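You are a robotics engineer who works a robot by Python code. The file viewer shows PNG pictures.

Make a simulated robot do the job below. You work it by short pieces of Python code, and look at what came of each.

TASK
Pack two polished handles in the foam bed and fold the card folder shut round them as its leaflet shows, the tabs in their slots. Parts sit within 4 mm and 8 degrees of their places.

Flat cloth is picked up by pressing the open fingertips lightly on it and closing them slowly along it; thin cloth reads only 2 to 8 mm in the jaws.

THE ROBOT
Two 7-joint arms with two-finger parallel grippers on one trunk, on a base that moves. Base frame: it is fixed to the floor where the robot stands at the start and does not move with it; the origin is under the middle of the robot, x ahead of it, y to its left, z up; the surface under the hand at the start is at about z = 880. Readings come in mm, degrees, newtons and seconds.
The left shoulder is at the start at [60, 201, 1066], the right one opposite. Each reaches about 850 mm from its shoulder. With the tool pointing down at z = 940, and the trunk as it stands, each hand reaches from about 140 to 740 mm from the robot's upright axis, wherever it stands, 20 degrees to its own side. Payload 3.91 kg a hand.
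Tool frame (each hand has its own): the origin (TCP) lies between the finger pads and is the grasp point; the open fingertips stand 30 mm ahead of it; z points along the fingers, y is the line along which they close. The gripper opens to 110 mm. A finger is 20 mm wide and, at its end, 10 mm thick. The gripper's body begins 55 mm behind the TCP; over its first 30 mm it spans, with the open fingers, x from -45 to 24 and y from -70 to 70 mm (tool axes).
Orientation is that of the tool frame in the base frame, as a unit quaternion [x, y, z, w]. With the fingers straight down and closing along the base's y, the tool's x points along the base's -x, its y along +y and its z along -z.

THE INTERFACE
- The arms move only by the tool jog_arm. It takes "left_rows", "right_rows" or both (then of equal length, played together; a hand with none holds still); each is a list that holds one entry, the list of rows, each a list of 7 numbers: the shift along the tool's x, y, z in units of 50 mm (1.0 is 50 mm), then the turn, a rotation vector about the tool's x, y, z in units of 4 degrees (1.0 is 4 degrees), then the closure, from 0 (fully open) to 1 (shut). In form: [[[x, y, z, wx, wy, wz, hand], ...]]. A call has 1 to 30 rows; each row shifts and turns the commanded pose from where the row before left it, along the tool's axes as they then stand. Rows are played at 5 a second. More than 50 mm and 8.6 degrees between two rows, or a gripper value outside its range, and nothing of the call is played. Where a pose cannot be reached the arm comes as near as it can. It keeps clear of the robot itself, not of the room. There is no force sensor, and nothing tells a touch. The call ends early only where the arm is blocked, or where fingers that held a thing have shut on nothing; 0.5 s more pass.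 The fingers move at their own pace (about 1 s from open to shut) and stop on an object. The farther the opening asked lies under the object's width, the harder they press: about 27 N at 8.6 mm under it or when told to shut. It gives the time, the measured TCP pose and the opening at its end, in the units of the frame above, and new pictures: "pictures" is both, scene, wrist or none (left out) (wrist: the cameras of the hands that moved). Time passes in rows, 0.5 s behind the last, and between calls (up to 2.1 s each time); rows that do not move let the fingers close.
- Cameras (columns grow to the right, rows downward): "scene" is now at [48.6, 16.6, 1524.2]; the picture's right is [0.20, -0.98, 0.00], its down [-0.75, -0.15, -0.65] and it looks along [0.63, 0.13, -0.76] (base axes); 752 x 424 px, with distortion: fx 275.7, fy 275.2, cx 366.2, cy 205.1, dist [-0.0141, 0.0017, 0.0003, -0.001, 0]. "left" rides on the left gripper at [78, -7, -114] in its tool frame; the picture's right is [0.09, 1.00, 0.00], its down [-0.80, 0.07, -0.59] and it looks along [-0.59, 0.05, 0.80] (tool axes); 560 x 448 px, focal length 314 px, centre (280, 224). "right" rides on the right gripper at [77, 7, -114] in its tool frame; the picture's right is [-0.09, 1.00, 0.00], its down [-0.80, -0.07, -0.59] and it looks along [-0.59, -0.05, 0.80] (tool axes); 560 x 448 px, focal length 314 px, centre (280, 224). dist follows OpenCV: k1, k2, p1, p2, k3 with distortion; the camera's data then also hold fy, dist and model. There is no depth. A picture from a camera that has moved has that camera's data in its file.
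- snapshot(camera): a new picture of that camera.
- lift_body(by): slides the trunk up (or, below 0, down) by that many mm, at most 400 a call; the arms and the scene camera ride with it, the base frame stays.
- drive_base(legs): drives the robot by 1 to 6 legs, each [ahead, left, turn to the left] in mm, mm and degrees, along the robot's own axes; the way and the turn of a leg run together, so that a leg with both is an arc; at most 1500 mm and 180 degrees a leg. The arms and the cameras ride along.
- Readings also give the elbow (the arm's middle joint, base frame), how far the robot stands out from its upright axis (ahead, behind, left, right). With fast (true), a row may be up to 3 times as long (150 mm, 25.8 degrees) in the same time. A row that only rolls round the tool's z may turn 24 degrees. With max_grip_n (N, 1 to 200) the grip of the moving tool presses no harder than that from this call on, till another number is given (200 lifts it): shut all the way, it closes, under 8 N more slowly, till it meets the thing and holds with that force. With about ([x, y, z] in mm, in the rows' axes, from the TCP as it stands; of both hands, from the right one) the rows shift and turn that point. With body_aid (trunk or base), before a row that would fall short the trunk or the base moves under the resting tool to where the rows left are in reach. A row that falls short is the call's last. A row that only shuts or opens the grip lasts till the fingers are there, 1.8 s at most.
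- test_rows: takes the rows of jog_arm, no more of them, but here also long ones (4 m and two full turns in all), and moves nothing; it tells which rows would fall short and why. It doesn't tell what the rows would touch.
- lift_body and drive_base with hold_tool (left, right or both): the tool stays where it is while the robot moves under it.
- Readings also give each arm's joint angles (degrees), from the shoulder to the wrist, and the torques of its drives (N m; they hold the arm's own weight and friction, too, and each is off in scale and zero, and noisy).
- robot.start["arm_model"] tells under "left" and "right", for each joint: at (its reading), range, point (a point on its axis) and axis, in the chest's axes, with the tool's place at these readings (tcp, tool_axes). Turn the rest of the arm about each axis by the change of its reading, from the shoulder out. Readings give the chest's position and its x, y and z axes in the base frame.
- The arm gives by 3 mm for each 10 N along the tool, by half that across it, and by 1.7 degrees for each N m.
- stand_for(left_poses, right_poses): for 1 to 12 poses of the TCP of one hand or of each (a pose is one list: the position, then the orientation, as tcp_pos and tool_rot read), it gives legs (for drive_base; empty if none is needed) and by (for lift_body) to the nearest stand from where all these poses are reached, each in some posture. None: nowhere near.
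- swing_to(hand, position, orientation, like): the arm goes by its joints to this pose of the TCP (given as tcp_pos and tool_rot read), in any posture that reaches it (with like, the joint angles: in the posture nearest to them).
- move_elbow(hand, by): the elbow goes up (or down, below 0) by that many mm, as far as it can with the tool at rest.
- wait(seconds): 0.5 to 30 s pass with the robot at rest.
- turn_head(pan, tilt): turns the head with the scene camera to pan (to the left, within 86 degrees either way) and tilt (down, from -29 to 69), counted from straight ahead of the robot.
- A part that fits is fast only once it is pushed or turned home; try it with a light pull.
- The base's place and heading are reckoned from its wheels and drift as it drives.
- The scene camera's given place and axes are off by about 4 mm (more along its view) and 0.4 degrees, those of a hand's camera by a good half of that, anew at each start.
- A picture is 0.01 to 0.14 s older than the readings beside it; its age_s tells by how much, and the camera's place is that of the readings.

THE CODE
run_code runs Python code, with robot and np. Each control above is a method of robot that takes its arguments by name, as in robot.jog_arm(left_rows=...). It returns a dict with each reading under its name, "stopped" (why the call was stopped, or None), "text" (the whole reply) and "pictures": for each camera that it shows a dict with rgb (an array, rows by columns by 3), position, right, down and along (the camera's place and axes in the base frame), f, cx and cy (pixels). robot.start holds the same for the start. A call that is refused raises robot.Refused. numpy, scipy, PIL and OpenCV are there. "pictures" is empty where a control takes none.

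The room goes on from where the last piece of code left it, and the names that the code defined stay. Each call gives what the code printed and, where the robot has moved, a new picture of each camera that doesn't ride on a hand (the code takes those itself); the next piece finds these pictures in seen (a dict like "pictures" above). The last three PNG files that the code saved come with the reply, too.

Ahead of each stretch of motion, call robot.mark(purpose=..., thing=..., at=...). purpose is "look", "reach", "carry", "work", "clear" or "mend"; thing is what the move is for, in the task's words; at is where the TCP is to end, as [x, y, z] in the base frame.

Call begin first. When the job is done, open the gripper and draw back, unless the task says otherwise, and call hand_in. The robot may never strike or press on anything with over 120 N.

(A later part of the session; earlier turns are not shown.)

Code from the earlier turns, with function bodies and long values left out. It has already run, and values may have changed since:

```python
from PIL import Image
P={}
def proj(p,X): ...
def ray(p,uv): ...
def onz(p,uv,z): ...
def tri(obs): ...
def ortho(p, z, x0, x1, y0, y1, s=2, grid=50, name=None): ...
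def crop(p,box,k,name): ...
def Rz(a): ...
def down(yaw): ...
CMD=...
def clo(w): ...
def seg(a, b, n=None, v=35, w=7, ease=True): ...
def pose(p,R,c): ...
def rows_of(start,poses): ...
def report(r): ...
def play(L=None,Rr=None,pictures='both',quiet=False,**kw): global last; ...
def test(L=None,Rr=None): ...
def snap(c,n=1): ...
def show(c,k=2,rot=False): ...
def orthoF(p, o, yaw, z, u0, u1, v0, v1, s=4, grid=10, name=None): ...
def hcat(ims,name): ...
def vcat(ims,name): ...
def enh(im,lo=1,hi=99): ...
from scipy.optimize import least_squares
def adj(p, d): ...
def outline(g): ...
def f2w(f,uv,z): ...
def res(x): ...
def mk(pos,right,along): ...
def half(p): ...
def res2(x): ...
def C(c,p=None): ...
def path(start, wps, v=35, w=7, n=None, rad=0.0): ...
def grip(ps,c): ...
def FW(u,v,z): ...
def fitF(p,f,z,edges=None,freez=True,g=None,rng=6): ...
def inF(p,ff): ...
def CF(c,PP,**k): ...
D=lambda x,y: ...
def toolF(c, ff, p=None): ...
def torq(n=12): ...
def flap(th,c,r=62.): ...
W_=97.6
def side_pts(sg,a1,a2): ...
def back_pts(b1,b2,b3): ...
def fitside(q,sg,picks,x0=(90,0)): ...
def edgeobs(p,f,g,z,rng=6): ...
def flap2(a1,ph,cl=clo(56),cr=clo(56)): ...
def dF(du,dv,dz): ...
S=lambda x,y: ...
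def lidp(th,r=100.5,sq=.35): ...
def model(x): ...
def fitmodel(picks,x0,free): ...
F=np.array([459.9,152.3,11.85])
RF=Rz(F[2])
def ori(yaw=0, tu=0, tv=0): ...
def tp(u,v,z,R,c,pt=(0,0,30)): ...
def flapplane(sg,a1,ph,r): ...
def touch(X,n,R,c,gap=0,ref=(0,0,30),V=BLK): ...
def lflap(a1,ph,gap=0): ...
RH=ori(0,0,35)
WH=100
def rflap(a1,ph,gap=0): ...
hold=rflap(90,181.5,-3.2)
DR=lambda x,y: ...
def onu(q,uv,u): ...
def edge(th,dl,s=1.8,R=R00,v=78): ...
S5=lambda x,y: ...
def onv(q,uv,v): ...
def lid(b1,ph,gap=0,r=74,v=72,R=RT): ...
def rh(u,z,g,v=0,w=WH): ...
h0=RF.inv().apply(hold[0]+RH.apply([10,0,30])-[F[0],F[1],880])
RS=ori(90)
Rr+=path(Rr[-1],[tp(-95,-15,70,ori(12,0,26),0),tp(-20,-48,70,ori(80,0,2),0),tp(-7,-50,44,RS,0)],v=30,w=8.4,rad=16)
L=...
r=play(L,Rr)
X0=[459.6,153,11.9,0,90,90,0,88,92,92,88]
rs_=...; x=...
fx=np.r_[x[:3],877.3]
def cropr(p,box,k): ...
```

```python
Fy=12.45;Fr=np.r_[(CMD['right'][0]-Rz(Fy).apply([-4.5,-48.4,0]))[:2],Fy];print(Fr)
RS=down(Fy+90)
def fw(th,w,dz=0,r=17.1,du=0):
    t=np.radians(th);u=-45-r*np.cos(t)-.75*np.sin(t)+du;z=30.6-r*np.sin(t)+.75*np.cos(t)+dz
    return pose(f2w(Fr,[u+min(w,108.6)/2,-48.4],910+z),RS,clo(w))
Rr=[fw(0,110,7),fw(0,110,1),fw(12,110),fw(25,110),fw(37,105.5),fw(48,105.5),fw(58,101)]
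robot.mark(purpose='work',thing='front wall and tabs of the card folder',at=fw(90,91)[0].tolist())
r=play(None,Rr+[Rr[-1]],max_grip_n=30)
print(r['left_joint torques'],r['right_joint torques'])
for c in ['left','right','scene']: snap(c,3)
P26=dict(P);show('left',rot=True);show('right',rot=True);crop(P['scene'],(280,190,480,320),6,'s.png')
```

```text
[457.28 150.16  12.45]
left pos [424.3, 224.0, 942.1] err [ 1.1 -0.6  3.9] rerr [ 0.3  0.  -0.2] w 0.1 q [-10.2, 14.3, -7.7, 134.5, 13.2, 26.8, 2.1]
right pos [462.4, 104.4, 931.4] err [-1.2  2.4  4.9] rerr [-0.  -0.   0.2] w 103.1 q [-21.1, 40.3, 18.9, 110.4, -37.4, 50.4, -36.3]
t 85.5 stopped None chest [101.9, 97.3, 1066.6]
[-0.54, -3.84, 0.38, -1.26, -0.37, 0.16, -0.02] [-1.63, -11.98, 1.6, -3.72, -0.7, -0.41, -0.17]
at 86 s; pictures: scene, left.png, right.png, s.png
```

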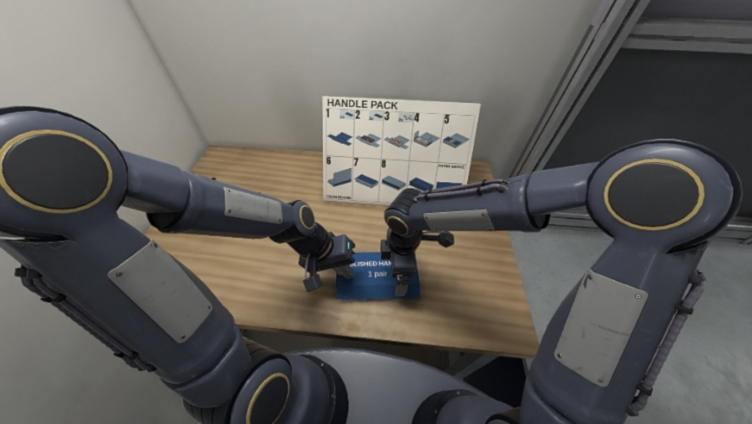

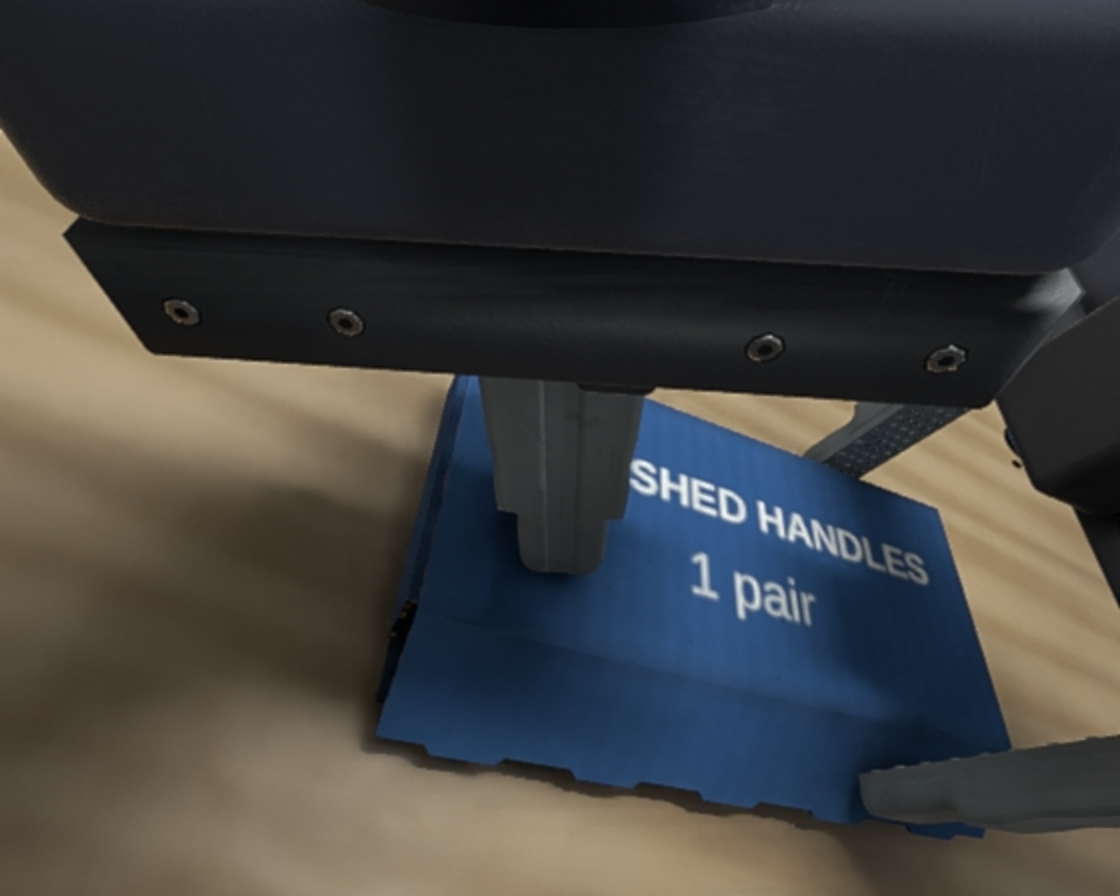

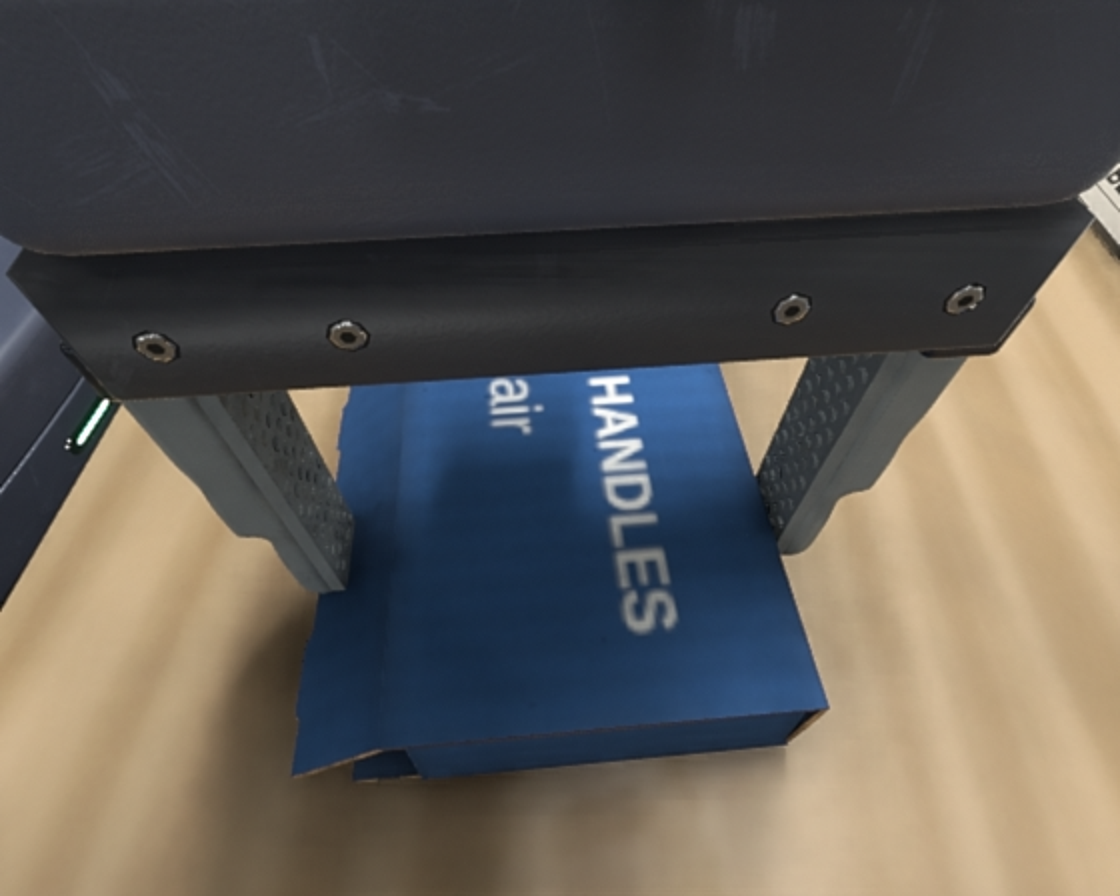

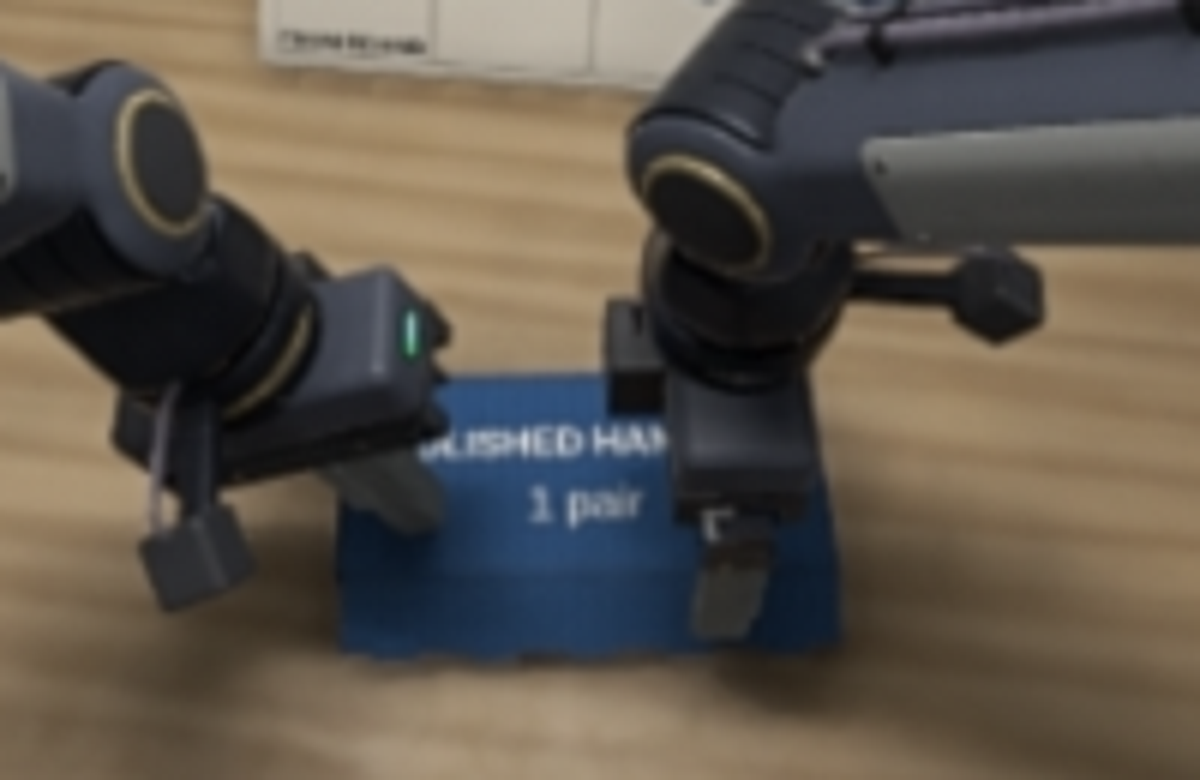

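```python
# camera pose from the folder's base corners as seen by the right camera (anchored on the previous picture)
def rstate(pk):
    p=C('right')
    def pts(x):
        b=np.radians(np.cumsum(x[3:6]));h0=np.array([45.,.75]);h1=h0+30.2*np.array([np.cos(b[0]),np.sin(b[0])]);h2=h1+89.3*np.array([np.cos(b[1]),np.sin(b[1])]);h3=h2+28.7*np.array([np.cos(b[2]),np.sin(b[2])])
        return {'f':(-58.6,.3),'b0':h0+[.3,-.3],'b1':h1+[.5,.5],'b2':h2,'b3':h3}
    def rs(x):
        m=pts(x);return np.r_[np.concatenate([proj(p,f2w([x[0],x[1],Fy],[m[k][0],-W_],x[2]+m[k][1]))-DR(*uv) for k,uv in pk.items()]),(x[3]+x[4]-180)*.5]
    s=least_squares(rs,[457,155,877.3,90,90,30]);x=s.x
    return x,s.fun.round(1),toolF('right',[x[0],x[1],Fy,x[2]])[0]
print(rstate({'f':(354,780),'b0':(787,744),'b1':(829,708),'b2':(381,752),'b3':(292,777)}))
q=inF(C('left'),np.r_[fx[:3],877.3]);print([onv(q,DR(*a),97.6) for a in [(385,752),(377,736),(377,698)]])
hcat([cropr(P['left'],(170,280,300,400),5),cropr(P['right'],(130,240,260,400),5)],'b.png')
```

```text
(array([458.61, 153.73, 875.97,  91.92,  88.33,  36.38]), array([ 0.2, -1.4, -0.3,  1.3,  0.3, -0.3, -0.3,  0.5,  0. , -0.1,  0.1]), array([ -6.72, -50.3 ,  54.41]))
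[array([-72.16,  97.6 ,  43.13]), array([-67.38,  97.6 ,  29.88]), array([-57.44,  97.6 ,  17.55])]
at 86 s; pictures: b.png
```

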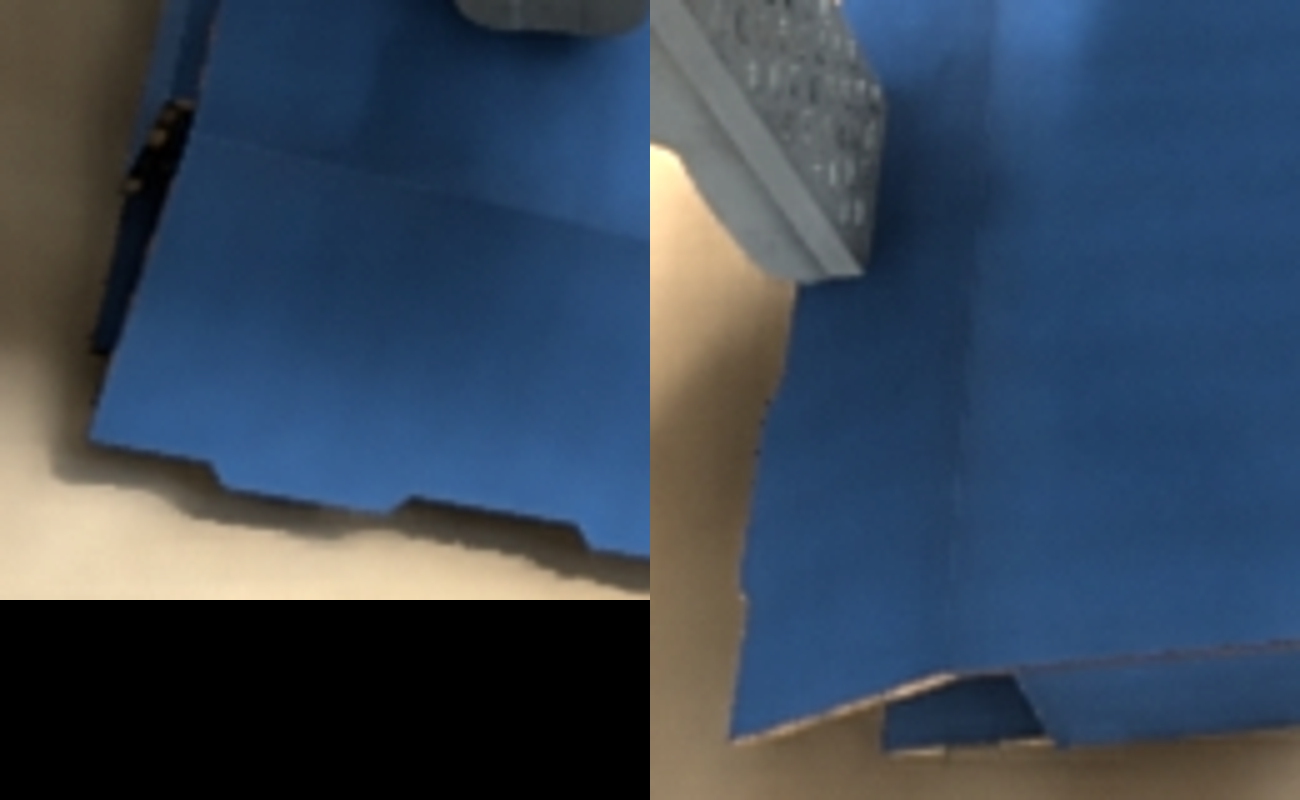

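```python
def rs_(u,z,w): return pose(f2w(Fr,[u,-48.4],910+z),RS,clo(w))
print(Rz(-Fy).apply(CMD['right'][0]-[Fr[0],Fr[1],910]))
r=play(None,[rs_(-5,13.5,101),rs_(-5.5,10.5,101),rs_(-5.7,7.5,101),rs_(-5.7,5.5,101)])
print(r['left_joint torques'],r['right_joint torques'])
for c in ['left','right']: snap(c,3)
P27=dict(P);show('left',rot=True);show('right',rot=True)
```

```text
[ -4.2 -48.4  16.5]
left pos [424.4, 224.0, 942.1] err [ 1.2 -0.6  3.9] rerr [ 0.3  0.  -0.1] w 0.1 q [-10.2, 14.2, -7.7, 134.5, 13.2, 26.9, 2.1]
right pos [464.0, 103.4, 919.2] err [1.9 1.7 3.7] rerr [ 0.2 -0.3  0.1] w 102.1 q [-21.4, 41.7, 17.8, 111.1, -38.9, 48.1, -35.1]
t 86.8 stopped None chest [102.3, 97.4, 1066.6]
[-0.66, -4.24, 0.26, -1.61, -0.46, 0.02, 0.01] [-2.98, -11.54, 2.25, -1.59, 0.34, 0.06, -0.09]
at 87 s; pictures: scene, left.png, right.png
```

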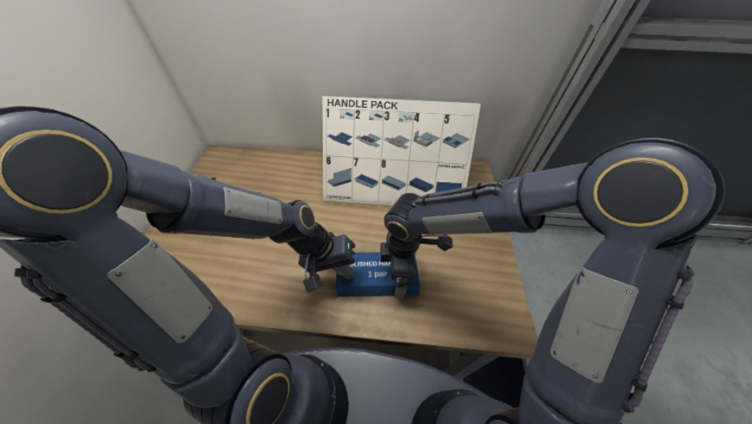

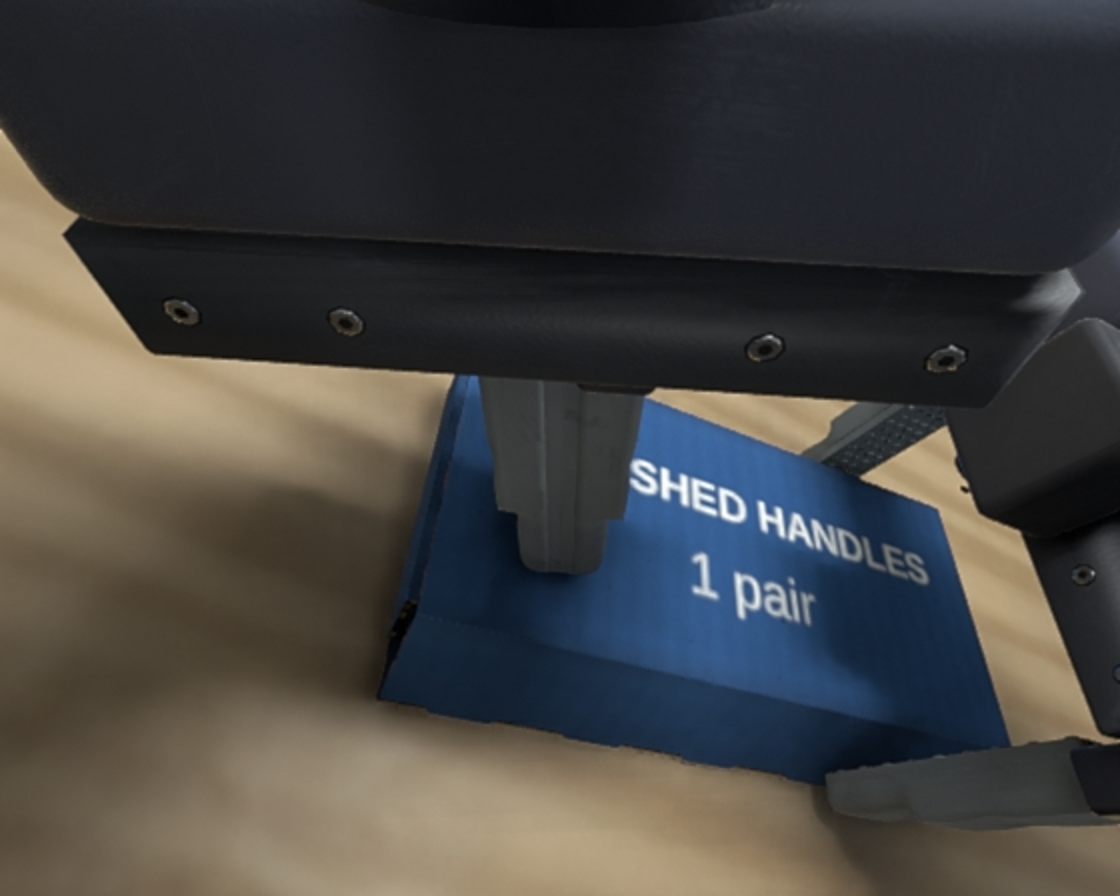

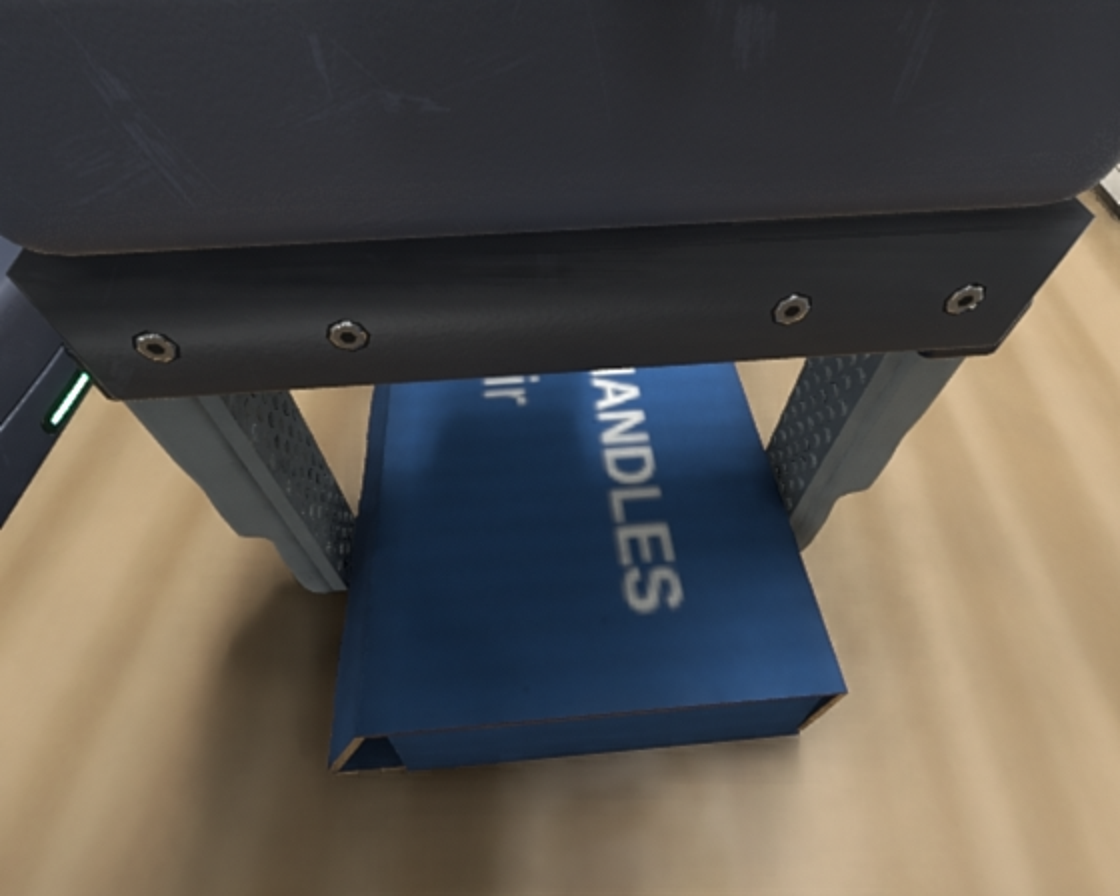

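```python
print(rstate({'f':(333,772),'b0':(799,733),'b1':(847,692),'b2':(358,739),'b3':(329,770)}))
hcat([cropr(P['left'],(170,280,320,400),5),cropr(P['right'],(140,240,260,400),5)],'b.png')
```

```text
(array([458.55, 154.73, 876.59,  92.39,  87.96,  63.73]), array([ 0.3, -1.3, -0.4,  1. ,  0.4, -0.2, -0.3,  0.7, -0. , -0.3,  0.2]), array([ -5.89, -50.19,  41.65]))
at 87 s; pictures: b.png
```

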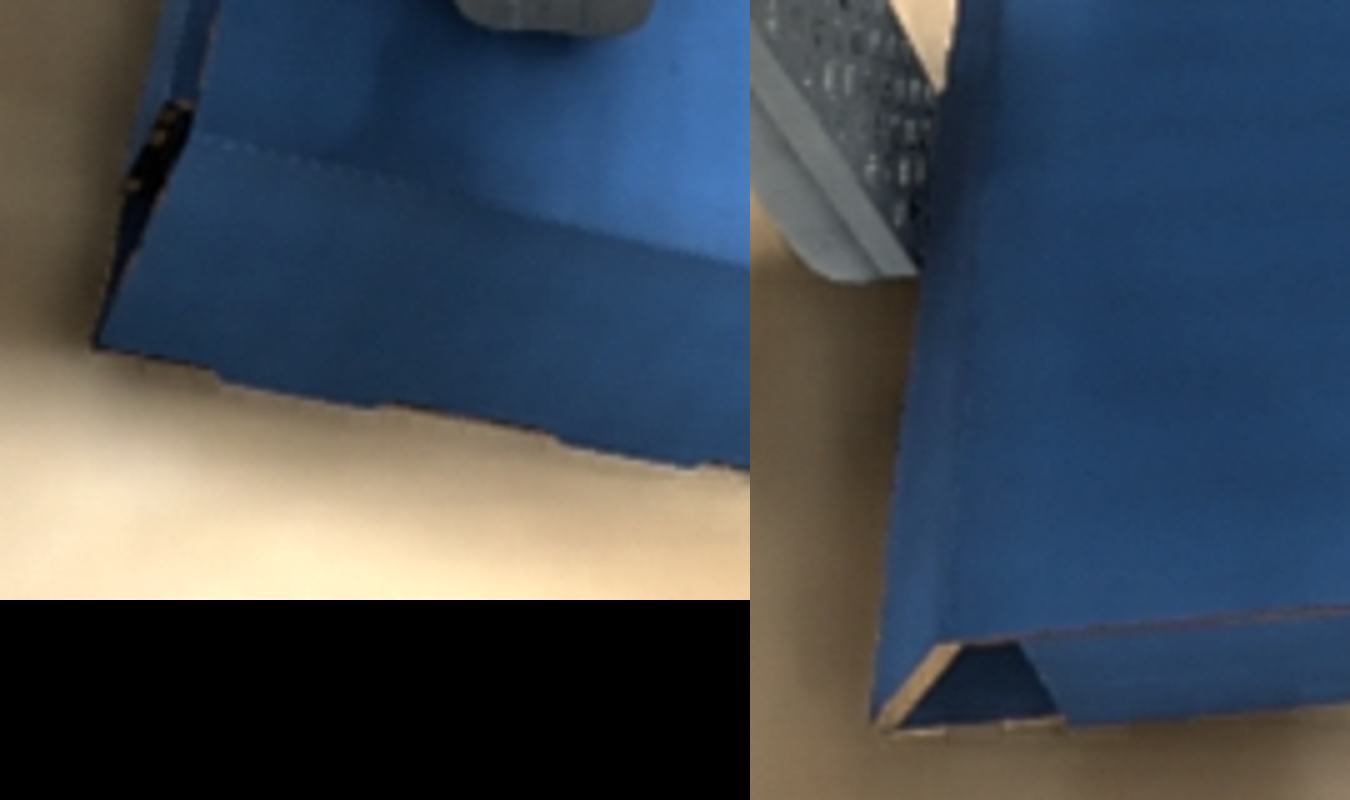

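```python
l0=CMD['left']
L=[pose(l0[0]+[0,0,dz],l0[1],1) for dz in (1.5,3.2,4.4,5,5,5,5)]
Rr=[rs_(-5,6.8,96.5),rs_(-4.2,7.6,96.5),rs_(-3.2,8,92),rs_(-2.3,8,92),rs_(-1.2,8,87.5),rs_(-0.4,8,87.5),rs_(-0.4,8,87.5)]
r=play(L,Rr)
print(r['left_joint torques'],r['right_joint torques'])
for c in ['left','right']: snap(c,3)
P28=dict(P);show('left',rot=True);show('right',rot=True)
hcat([cropr(P['left'],(170,280,320,400),6),cropr(P['right'],(140,240,260,400),5)],'b.png')
```

```text
left pos [424.2, 222.6, 943.8] err [ 1.  -2.   0.6] rerr [0.4 0.1 0. ] w 0.1 q [-11.1, 13.8, -8.1, 134.3, 12.4, 27.5, 3.4]
right pos [466.7, 103.7, 918.4] err [-0.6  0.9  0.4] rerr [ 0.3 -0.2 -0.1] w 90.5 q [-21.1, 42.0, 17.8, 110.3, -38.7, 48.4, -35.6]
t 88.3 stopped None chest [102.5, 98.8, 1065.1]
[-1.8, -5.5, 1.64, -2.86, 0.17, 0.07, -0.04] [-3.22, -16.12, 4.13, -5.97, 0.06, -0.35, -0.13]
at 88 s; pictures: scene, left.png, right.png, b.png
```

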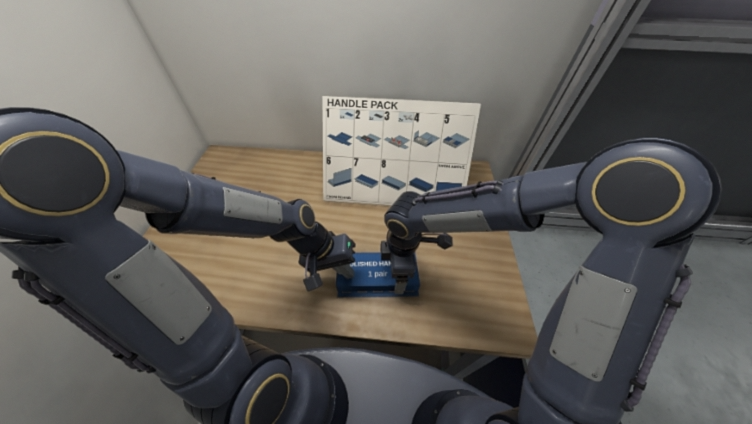

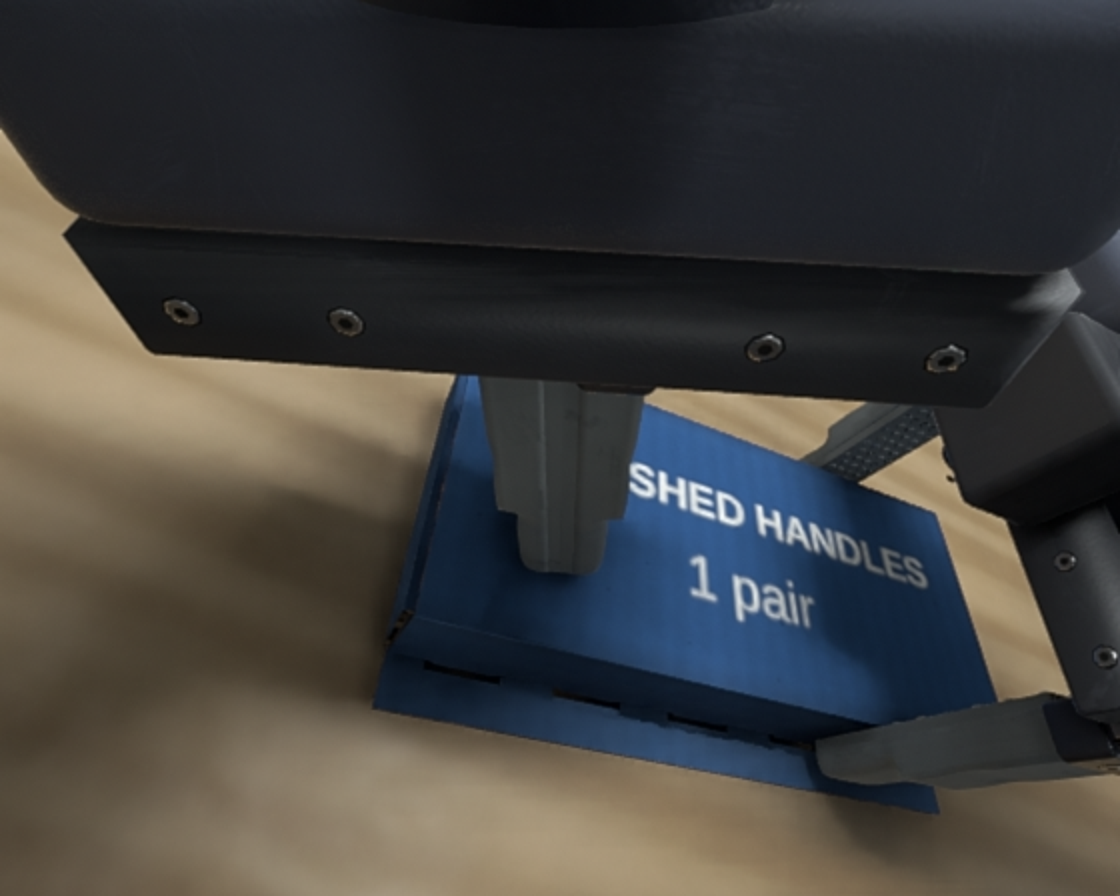

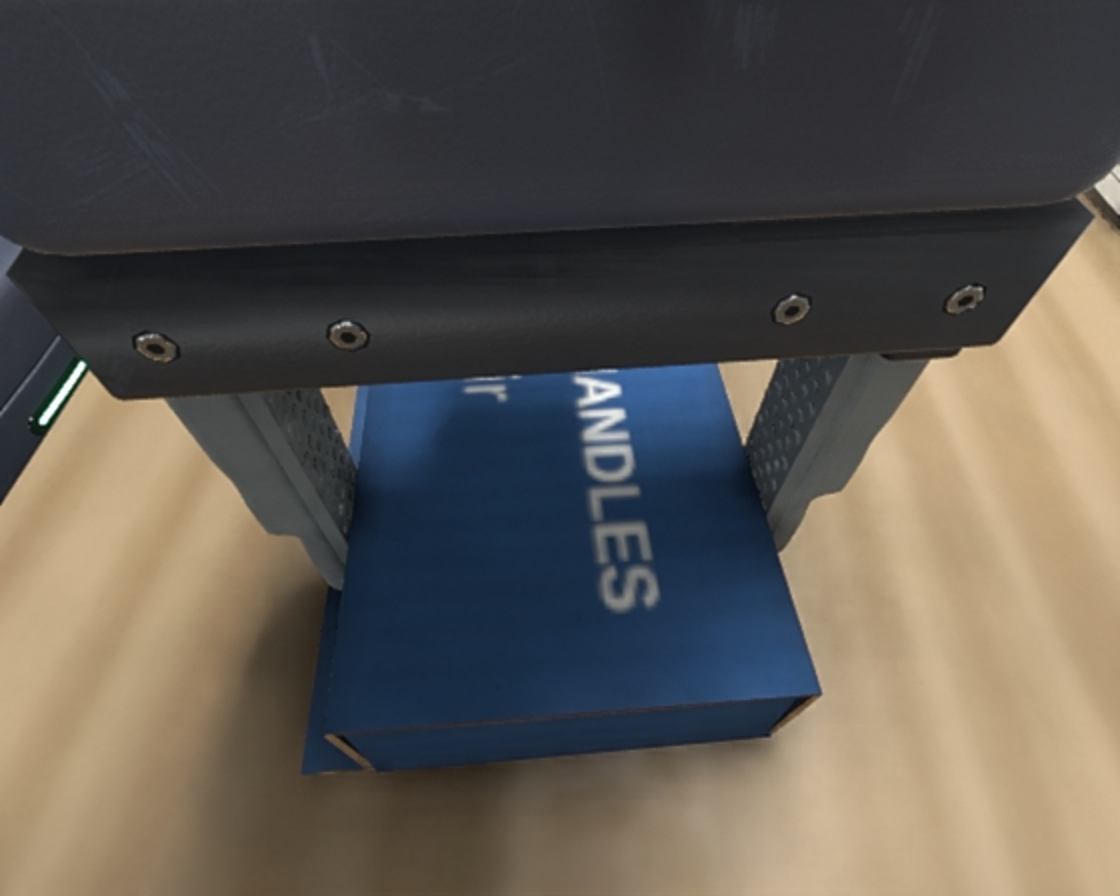

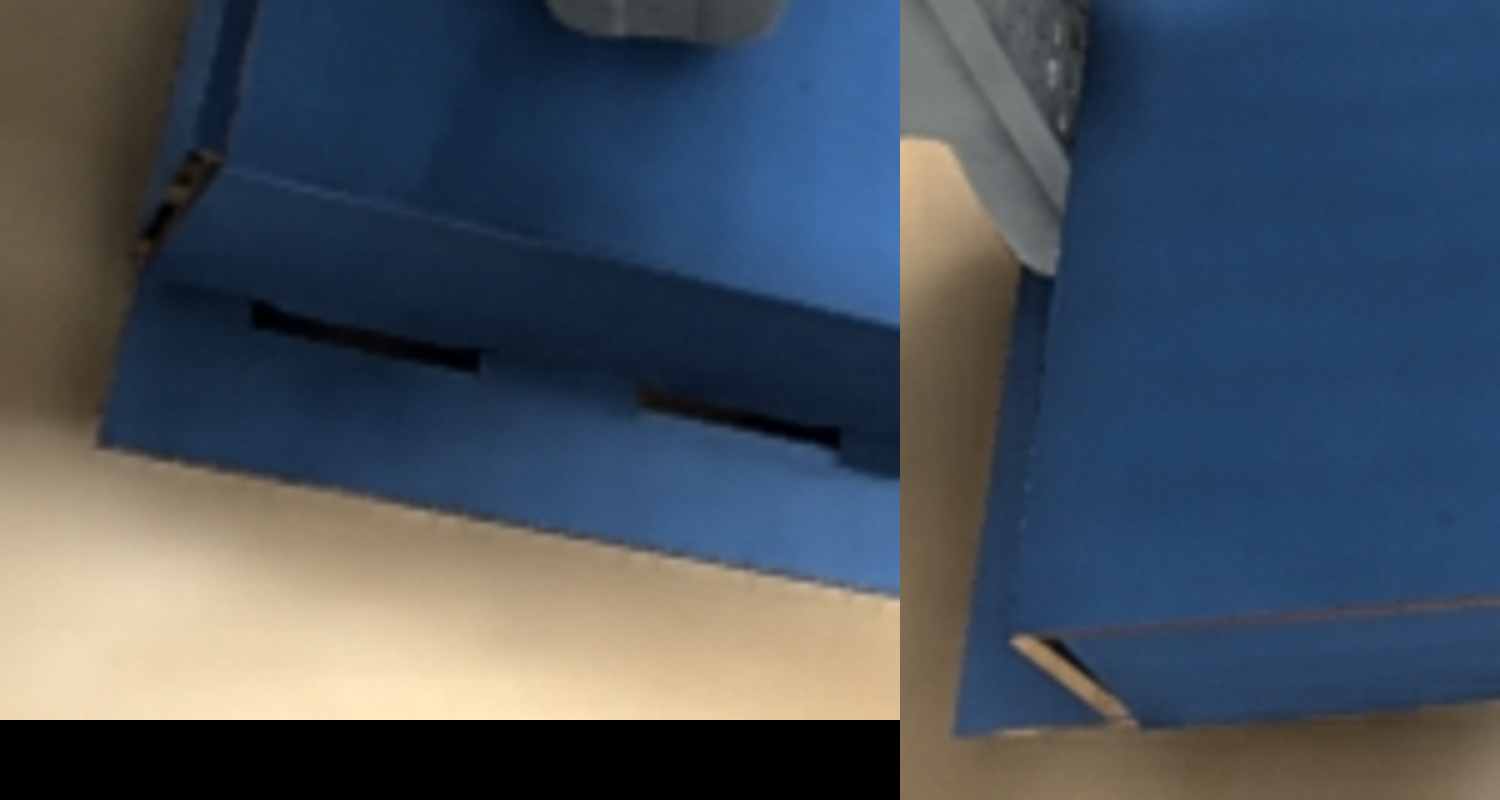

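```python
print(rstate({'f':(302,773),'b0':(772,736),'b1':(821,693),'b2':(328,736),'b3':(371,768)}))
l0=CMD['left']
L=[pose(l0[0]+[0,0,-dz],l0[1],1) for dz in (2.5,5,7,7,7,7,7)]
Rr=[rs_(-.4,7,87.5),rs_(-.4,6,87.5),rs_(-.4,5.5,87.5),rs_(-.4,5.5,87.5),rs_(-.4,6,92),rs_(-.4,6.5,96),rs_(-.4,7,104)]
r=play(L,Rr)
print(r['left_joint torques'],r['right_joint torques'])
for c in ['left','right']: snap(c,3)
P29=dict(P);show('left',rot=True);show('right',rot=True)
hcat([cropr(P['left'],(170,280,320,400),6),cropr(P['right'],(140,240,260,400),5)],'b.png')
```

```text
(array([456.  , 153.07, 876.04,  89.27,  89.62,  92.68]), array([-0.1, -2.3,  0.1,  2.1,  0.1,  0.4, -0.1, -0.4,  0. ,  0.3, -0.6]), array([  0.69, -50.42,  41.67]))
left pos [424.9, 223.7, 942.3] err [ 1.7 -0.9  6.1] rerr [ 0.1  0.2 -0. ] w 0.1 q [-10.1, 14.3, -7.6, 134.4, 13.3, 27.0, 2.0]
right pos [468.2, 105.1, 916.2] err [ 0.9  2.3 -0.8] rerr [ 0.  -0.3 -0.1] w 104.2 q [-21.3, 42.3, 17.6, 110.3, -39.0, 48.2, -35.3]
t 90.5 stopped None chest [102.1, 98.6, 1065.2]
[0.09, -2.72, -0.27, -1.2, -0.67, -0.24, -0.02] [-3.13, -17.4, 3.96, -4.98, 0.12, -0.05, -0.08]
at 91 s; pictures: scene, left.png, right.png, b.png
```

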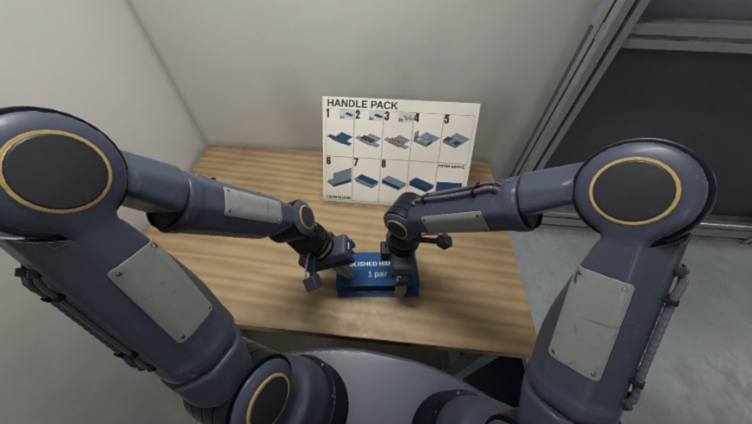

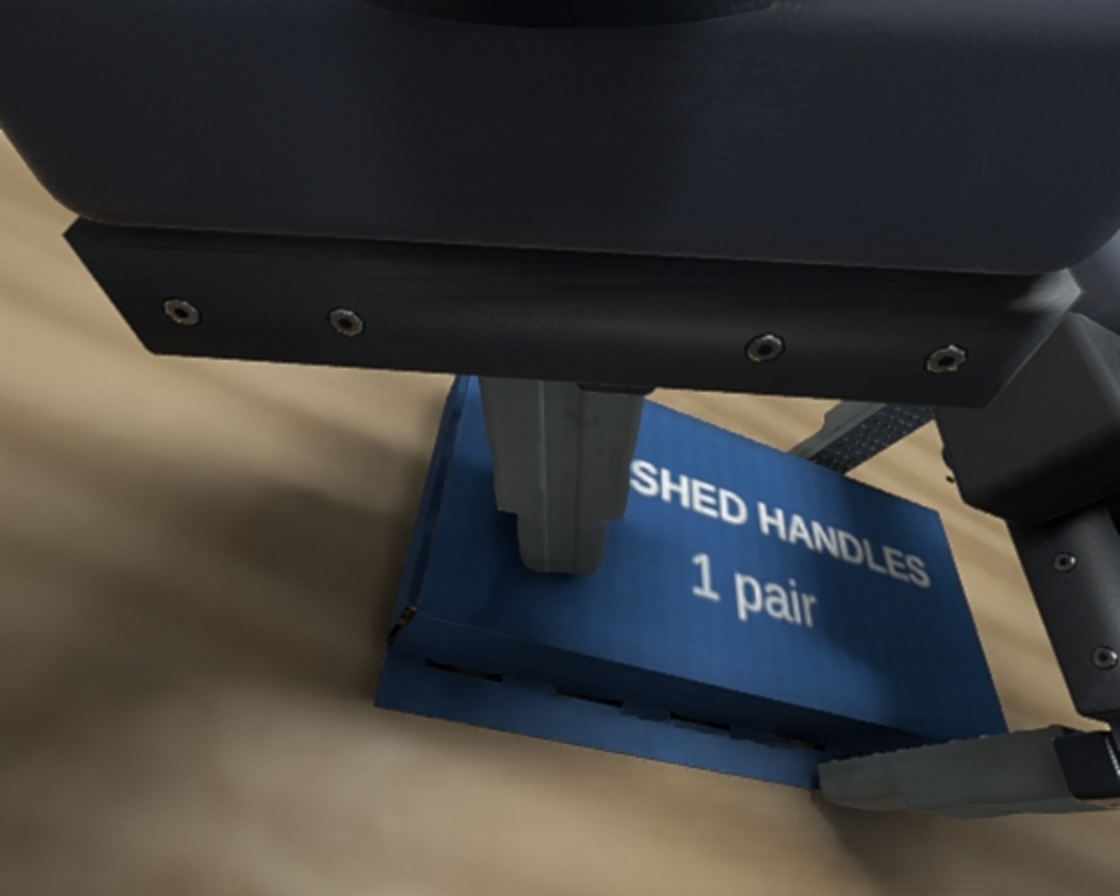

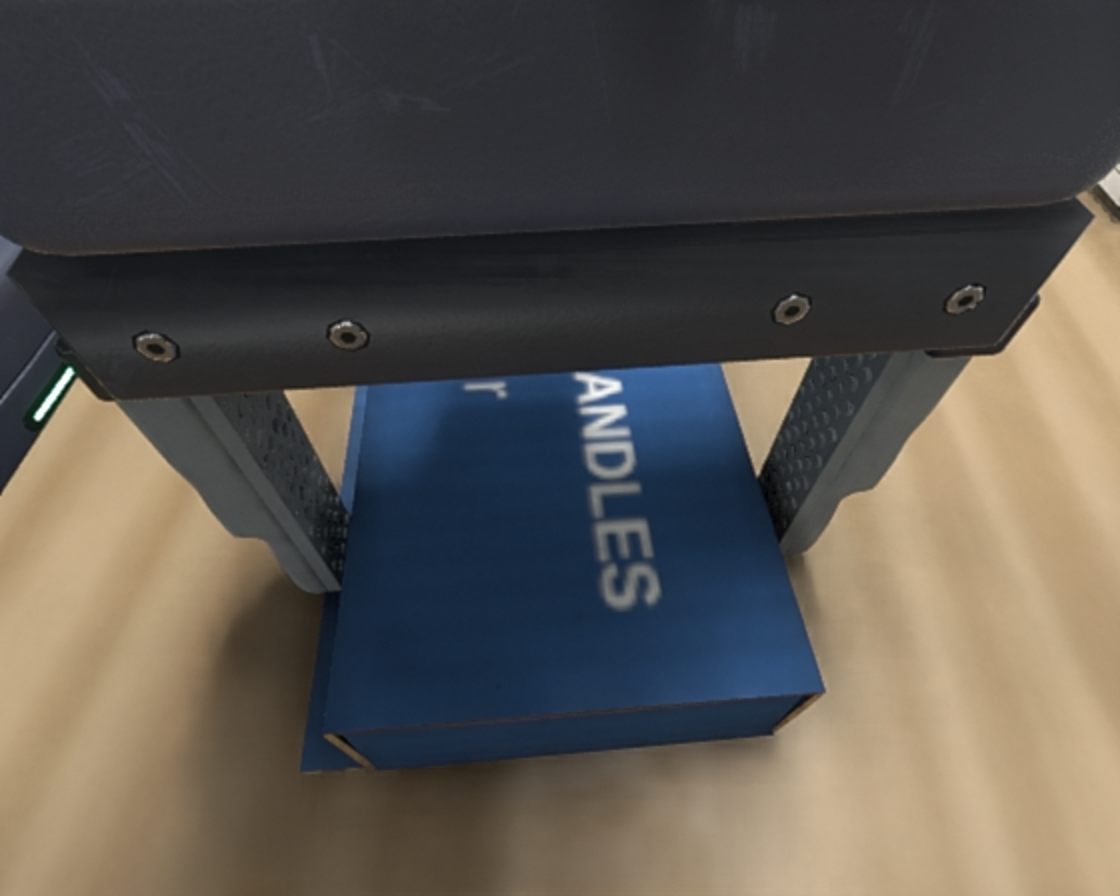

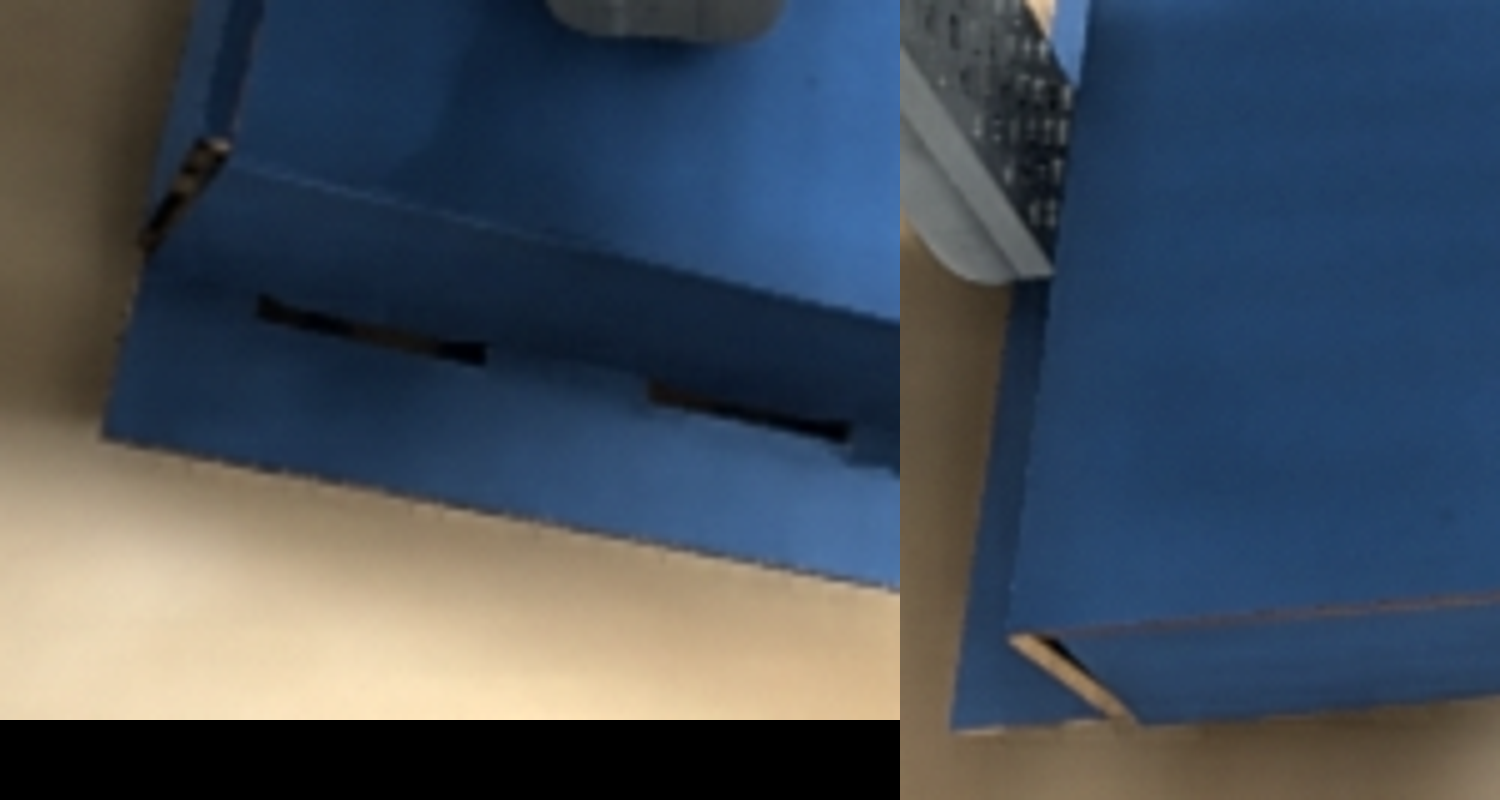

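```python
l0=CMD['left']
robot.mark(purpose='clear',thing='lid of the card folder',at=(l0[0]+[0,0,10]).tolist())
L=[pose(l0[0]+[0,0,dz],l0[1],1) for dz in (1.5,2.8,3.8,4.6,5.4,6.4,8,10)]
r=play(L,None)
print(r['left_joint torques'],r['right_joint torques'])
for c in ['left','right']: snap(c,3)
P30=dict(P);show('left',rot=True);show('right',rot=True)
hcat([cropr(P['left'],(170,280,320,400),6),cropr(P['right'],(140,240,260,400),5)],'b.png')
```

```text
left pos [424.5, 223.9, 947.6] err [ 1.3 -0.7  1.4] rerr [ 0.5  0.2 -0. ] w 0.1 q [-11.2, 13.3, -8.2, 134.1, 12.1, 28.2, 3.8]
right pos [466.4, 104.0, 917.1] err [-0.9  1.2  0.1] rerr [ 0.  -0.3 -0.1] w 104.2 q [-21.4, 42.1, 17.6, 110.6, -38.9, 48.3, -35.1]
t 92.4 stopped None chest [102.8, 98.9, 1065.1]
[-2.25, -6.44, 1.41, -3.89, 0.12, 0.1, 0.0] [-2.85, -16.81, 3.42, -5.07, 0.02, -0.11, -0.07]
at 92 s; pictures: scene, left.png, right.png, b.png
```

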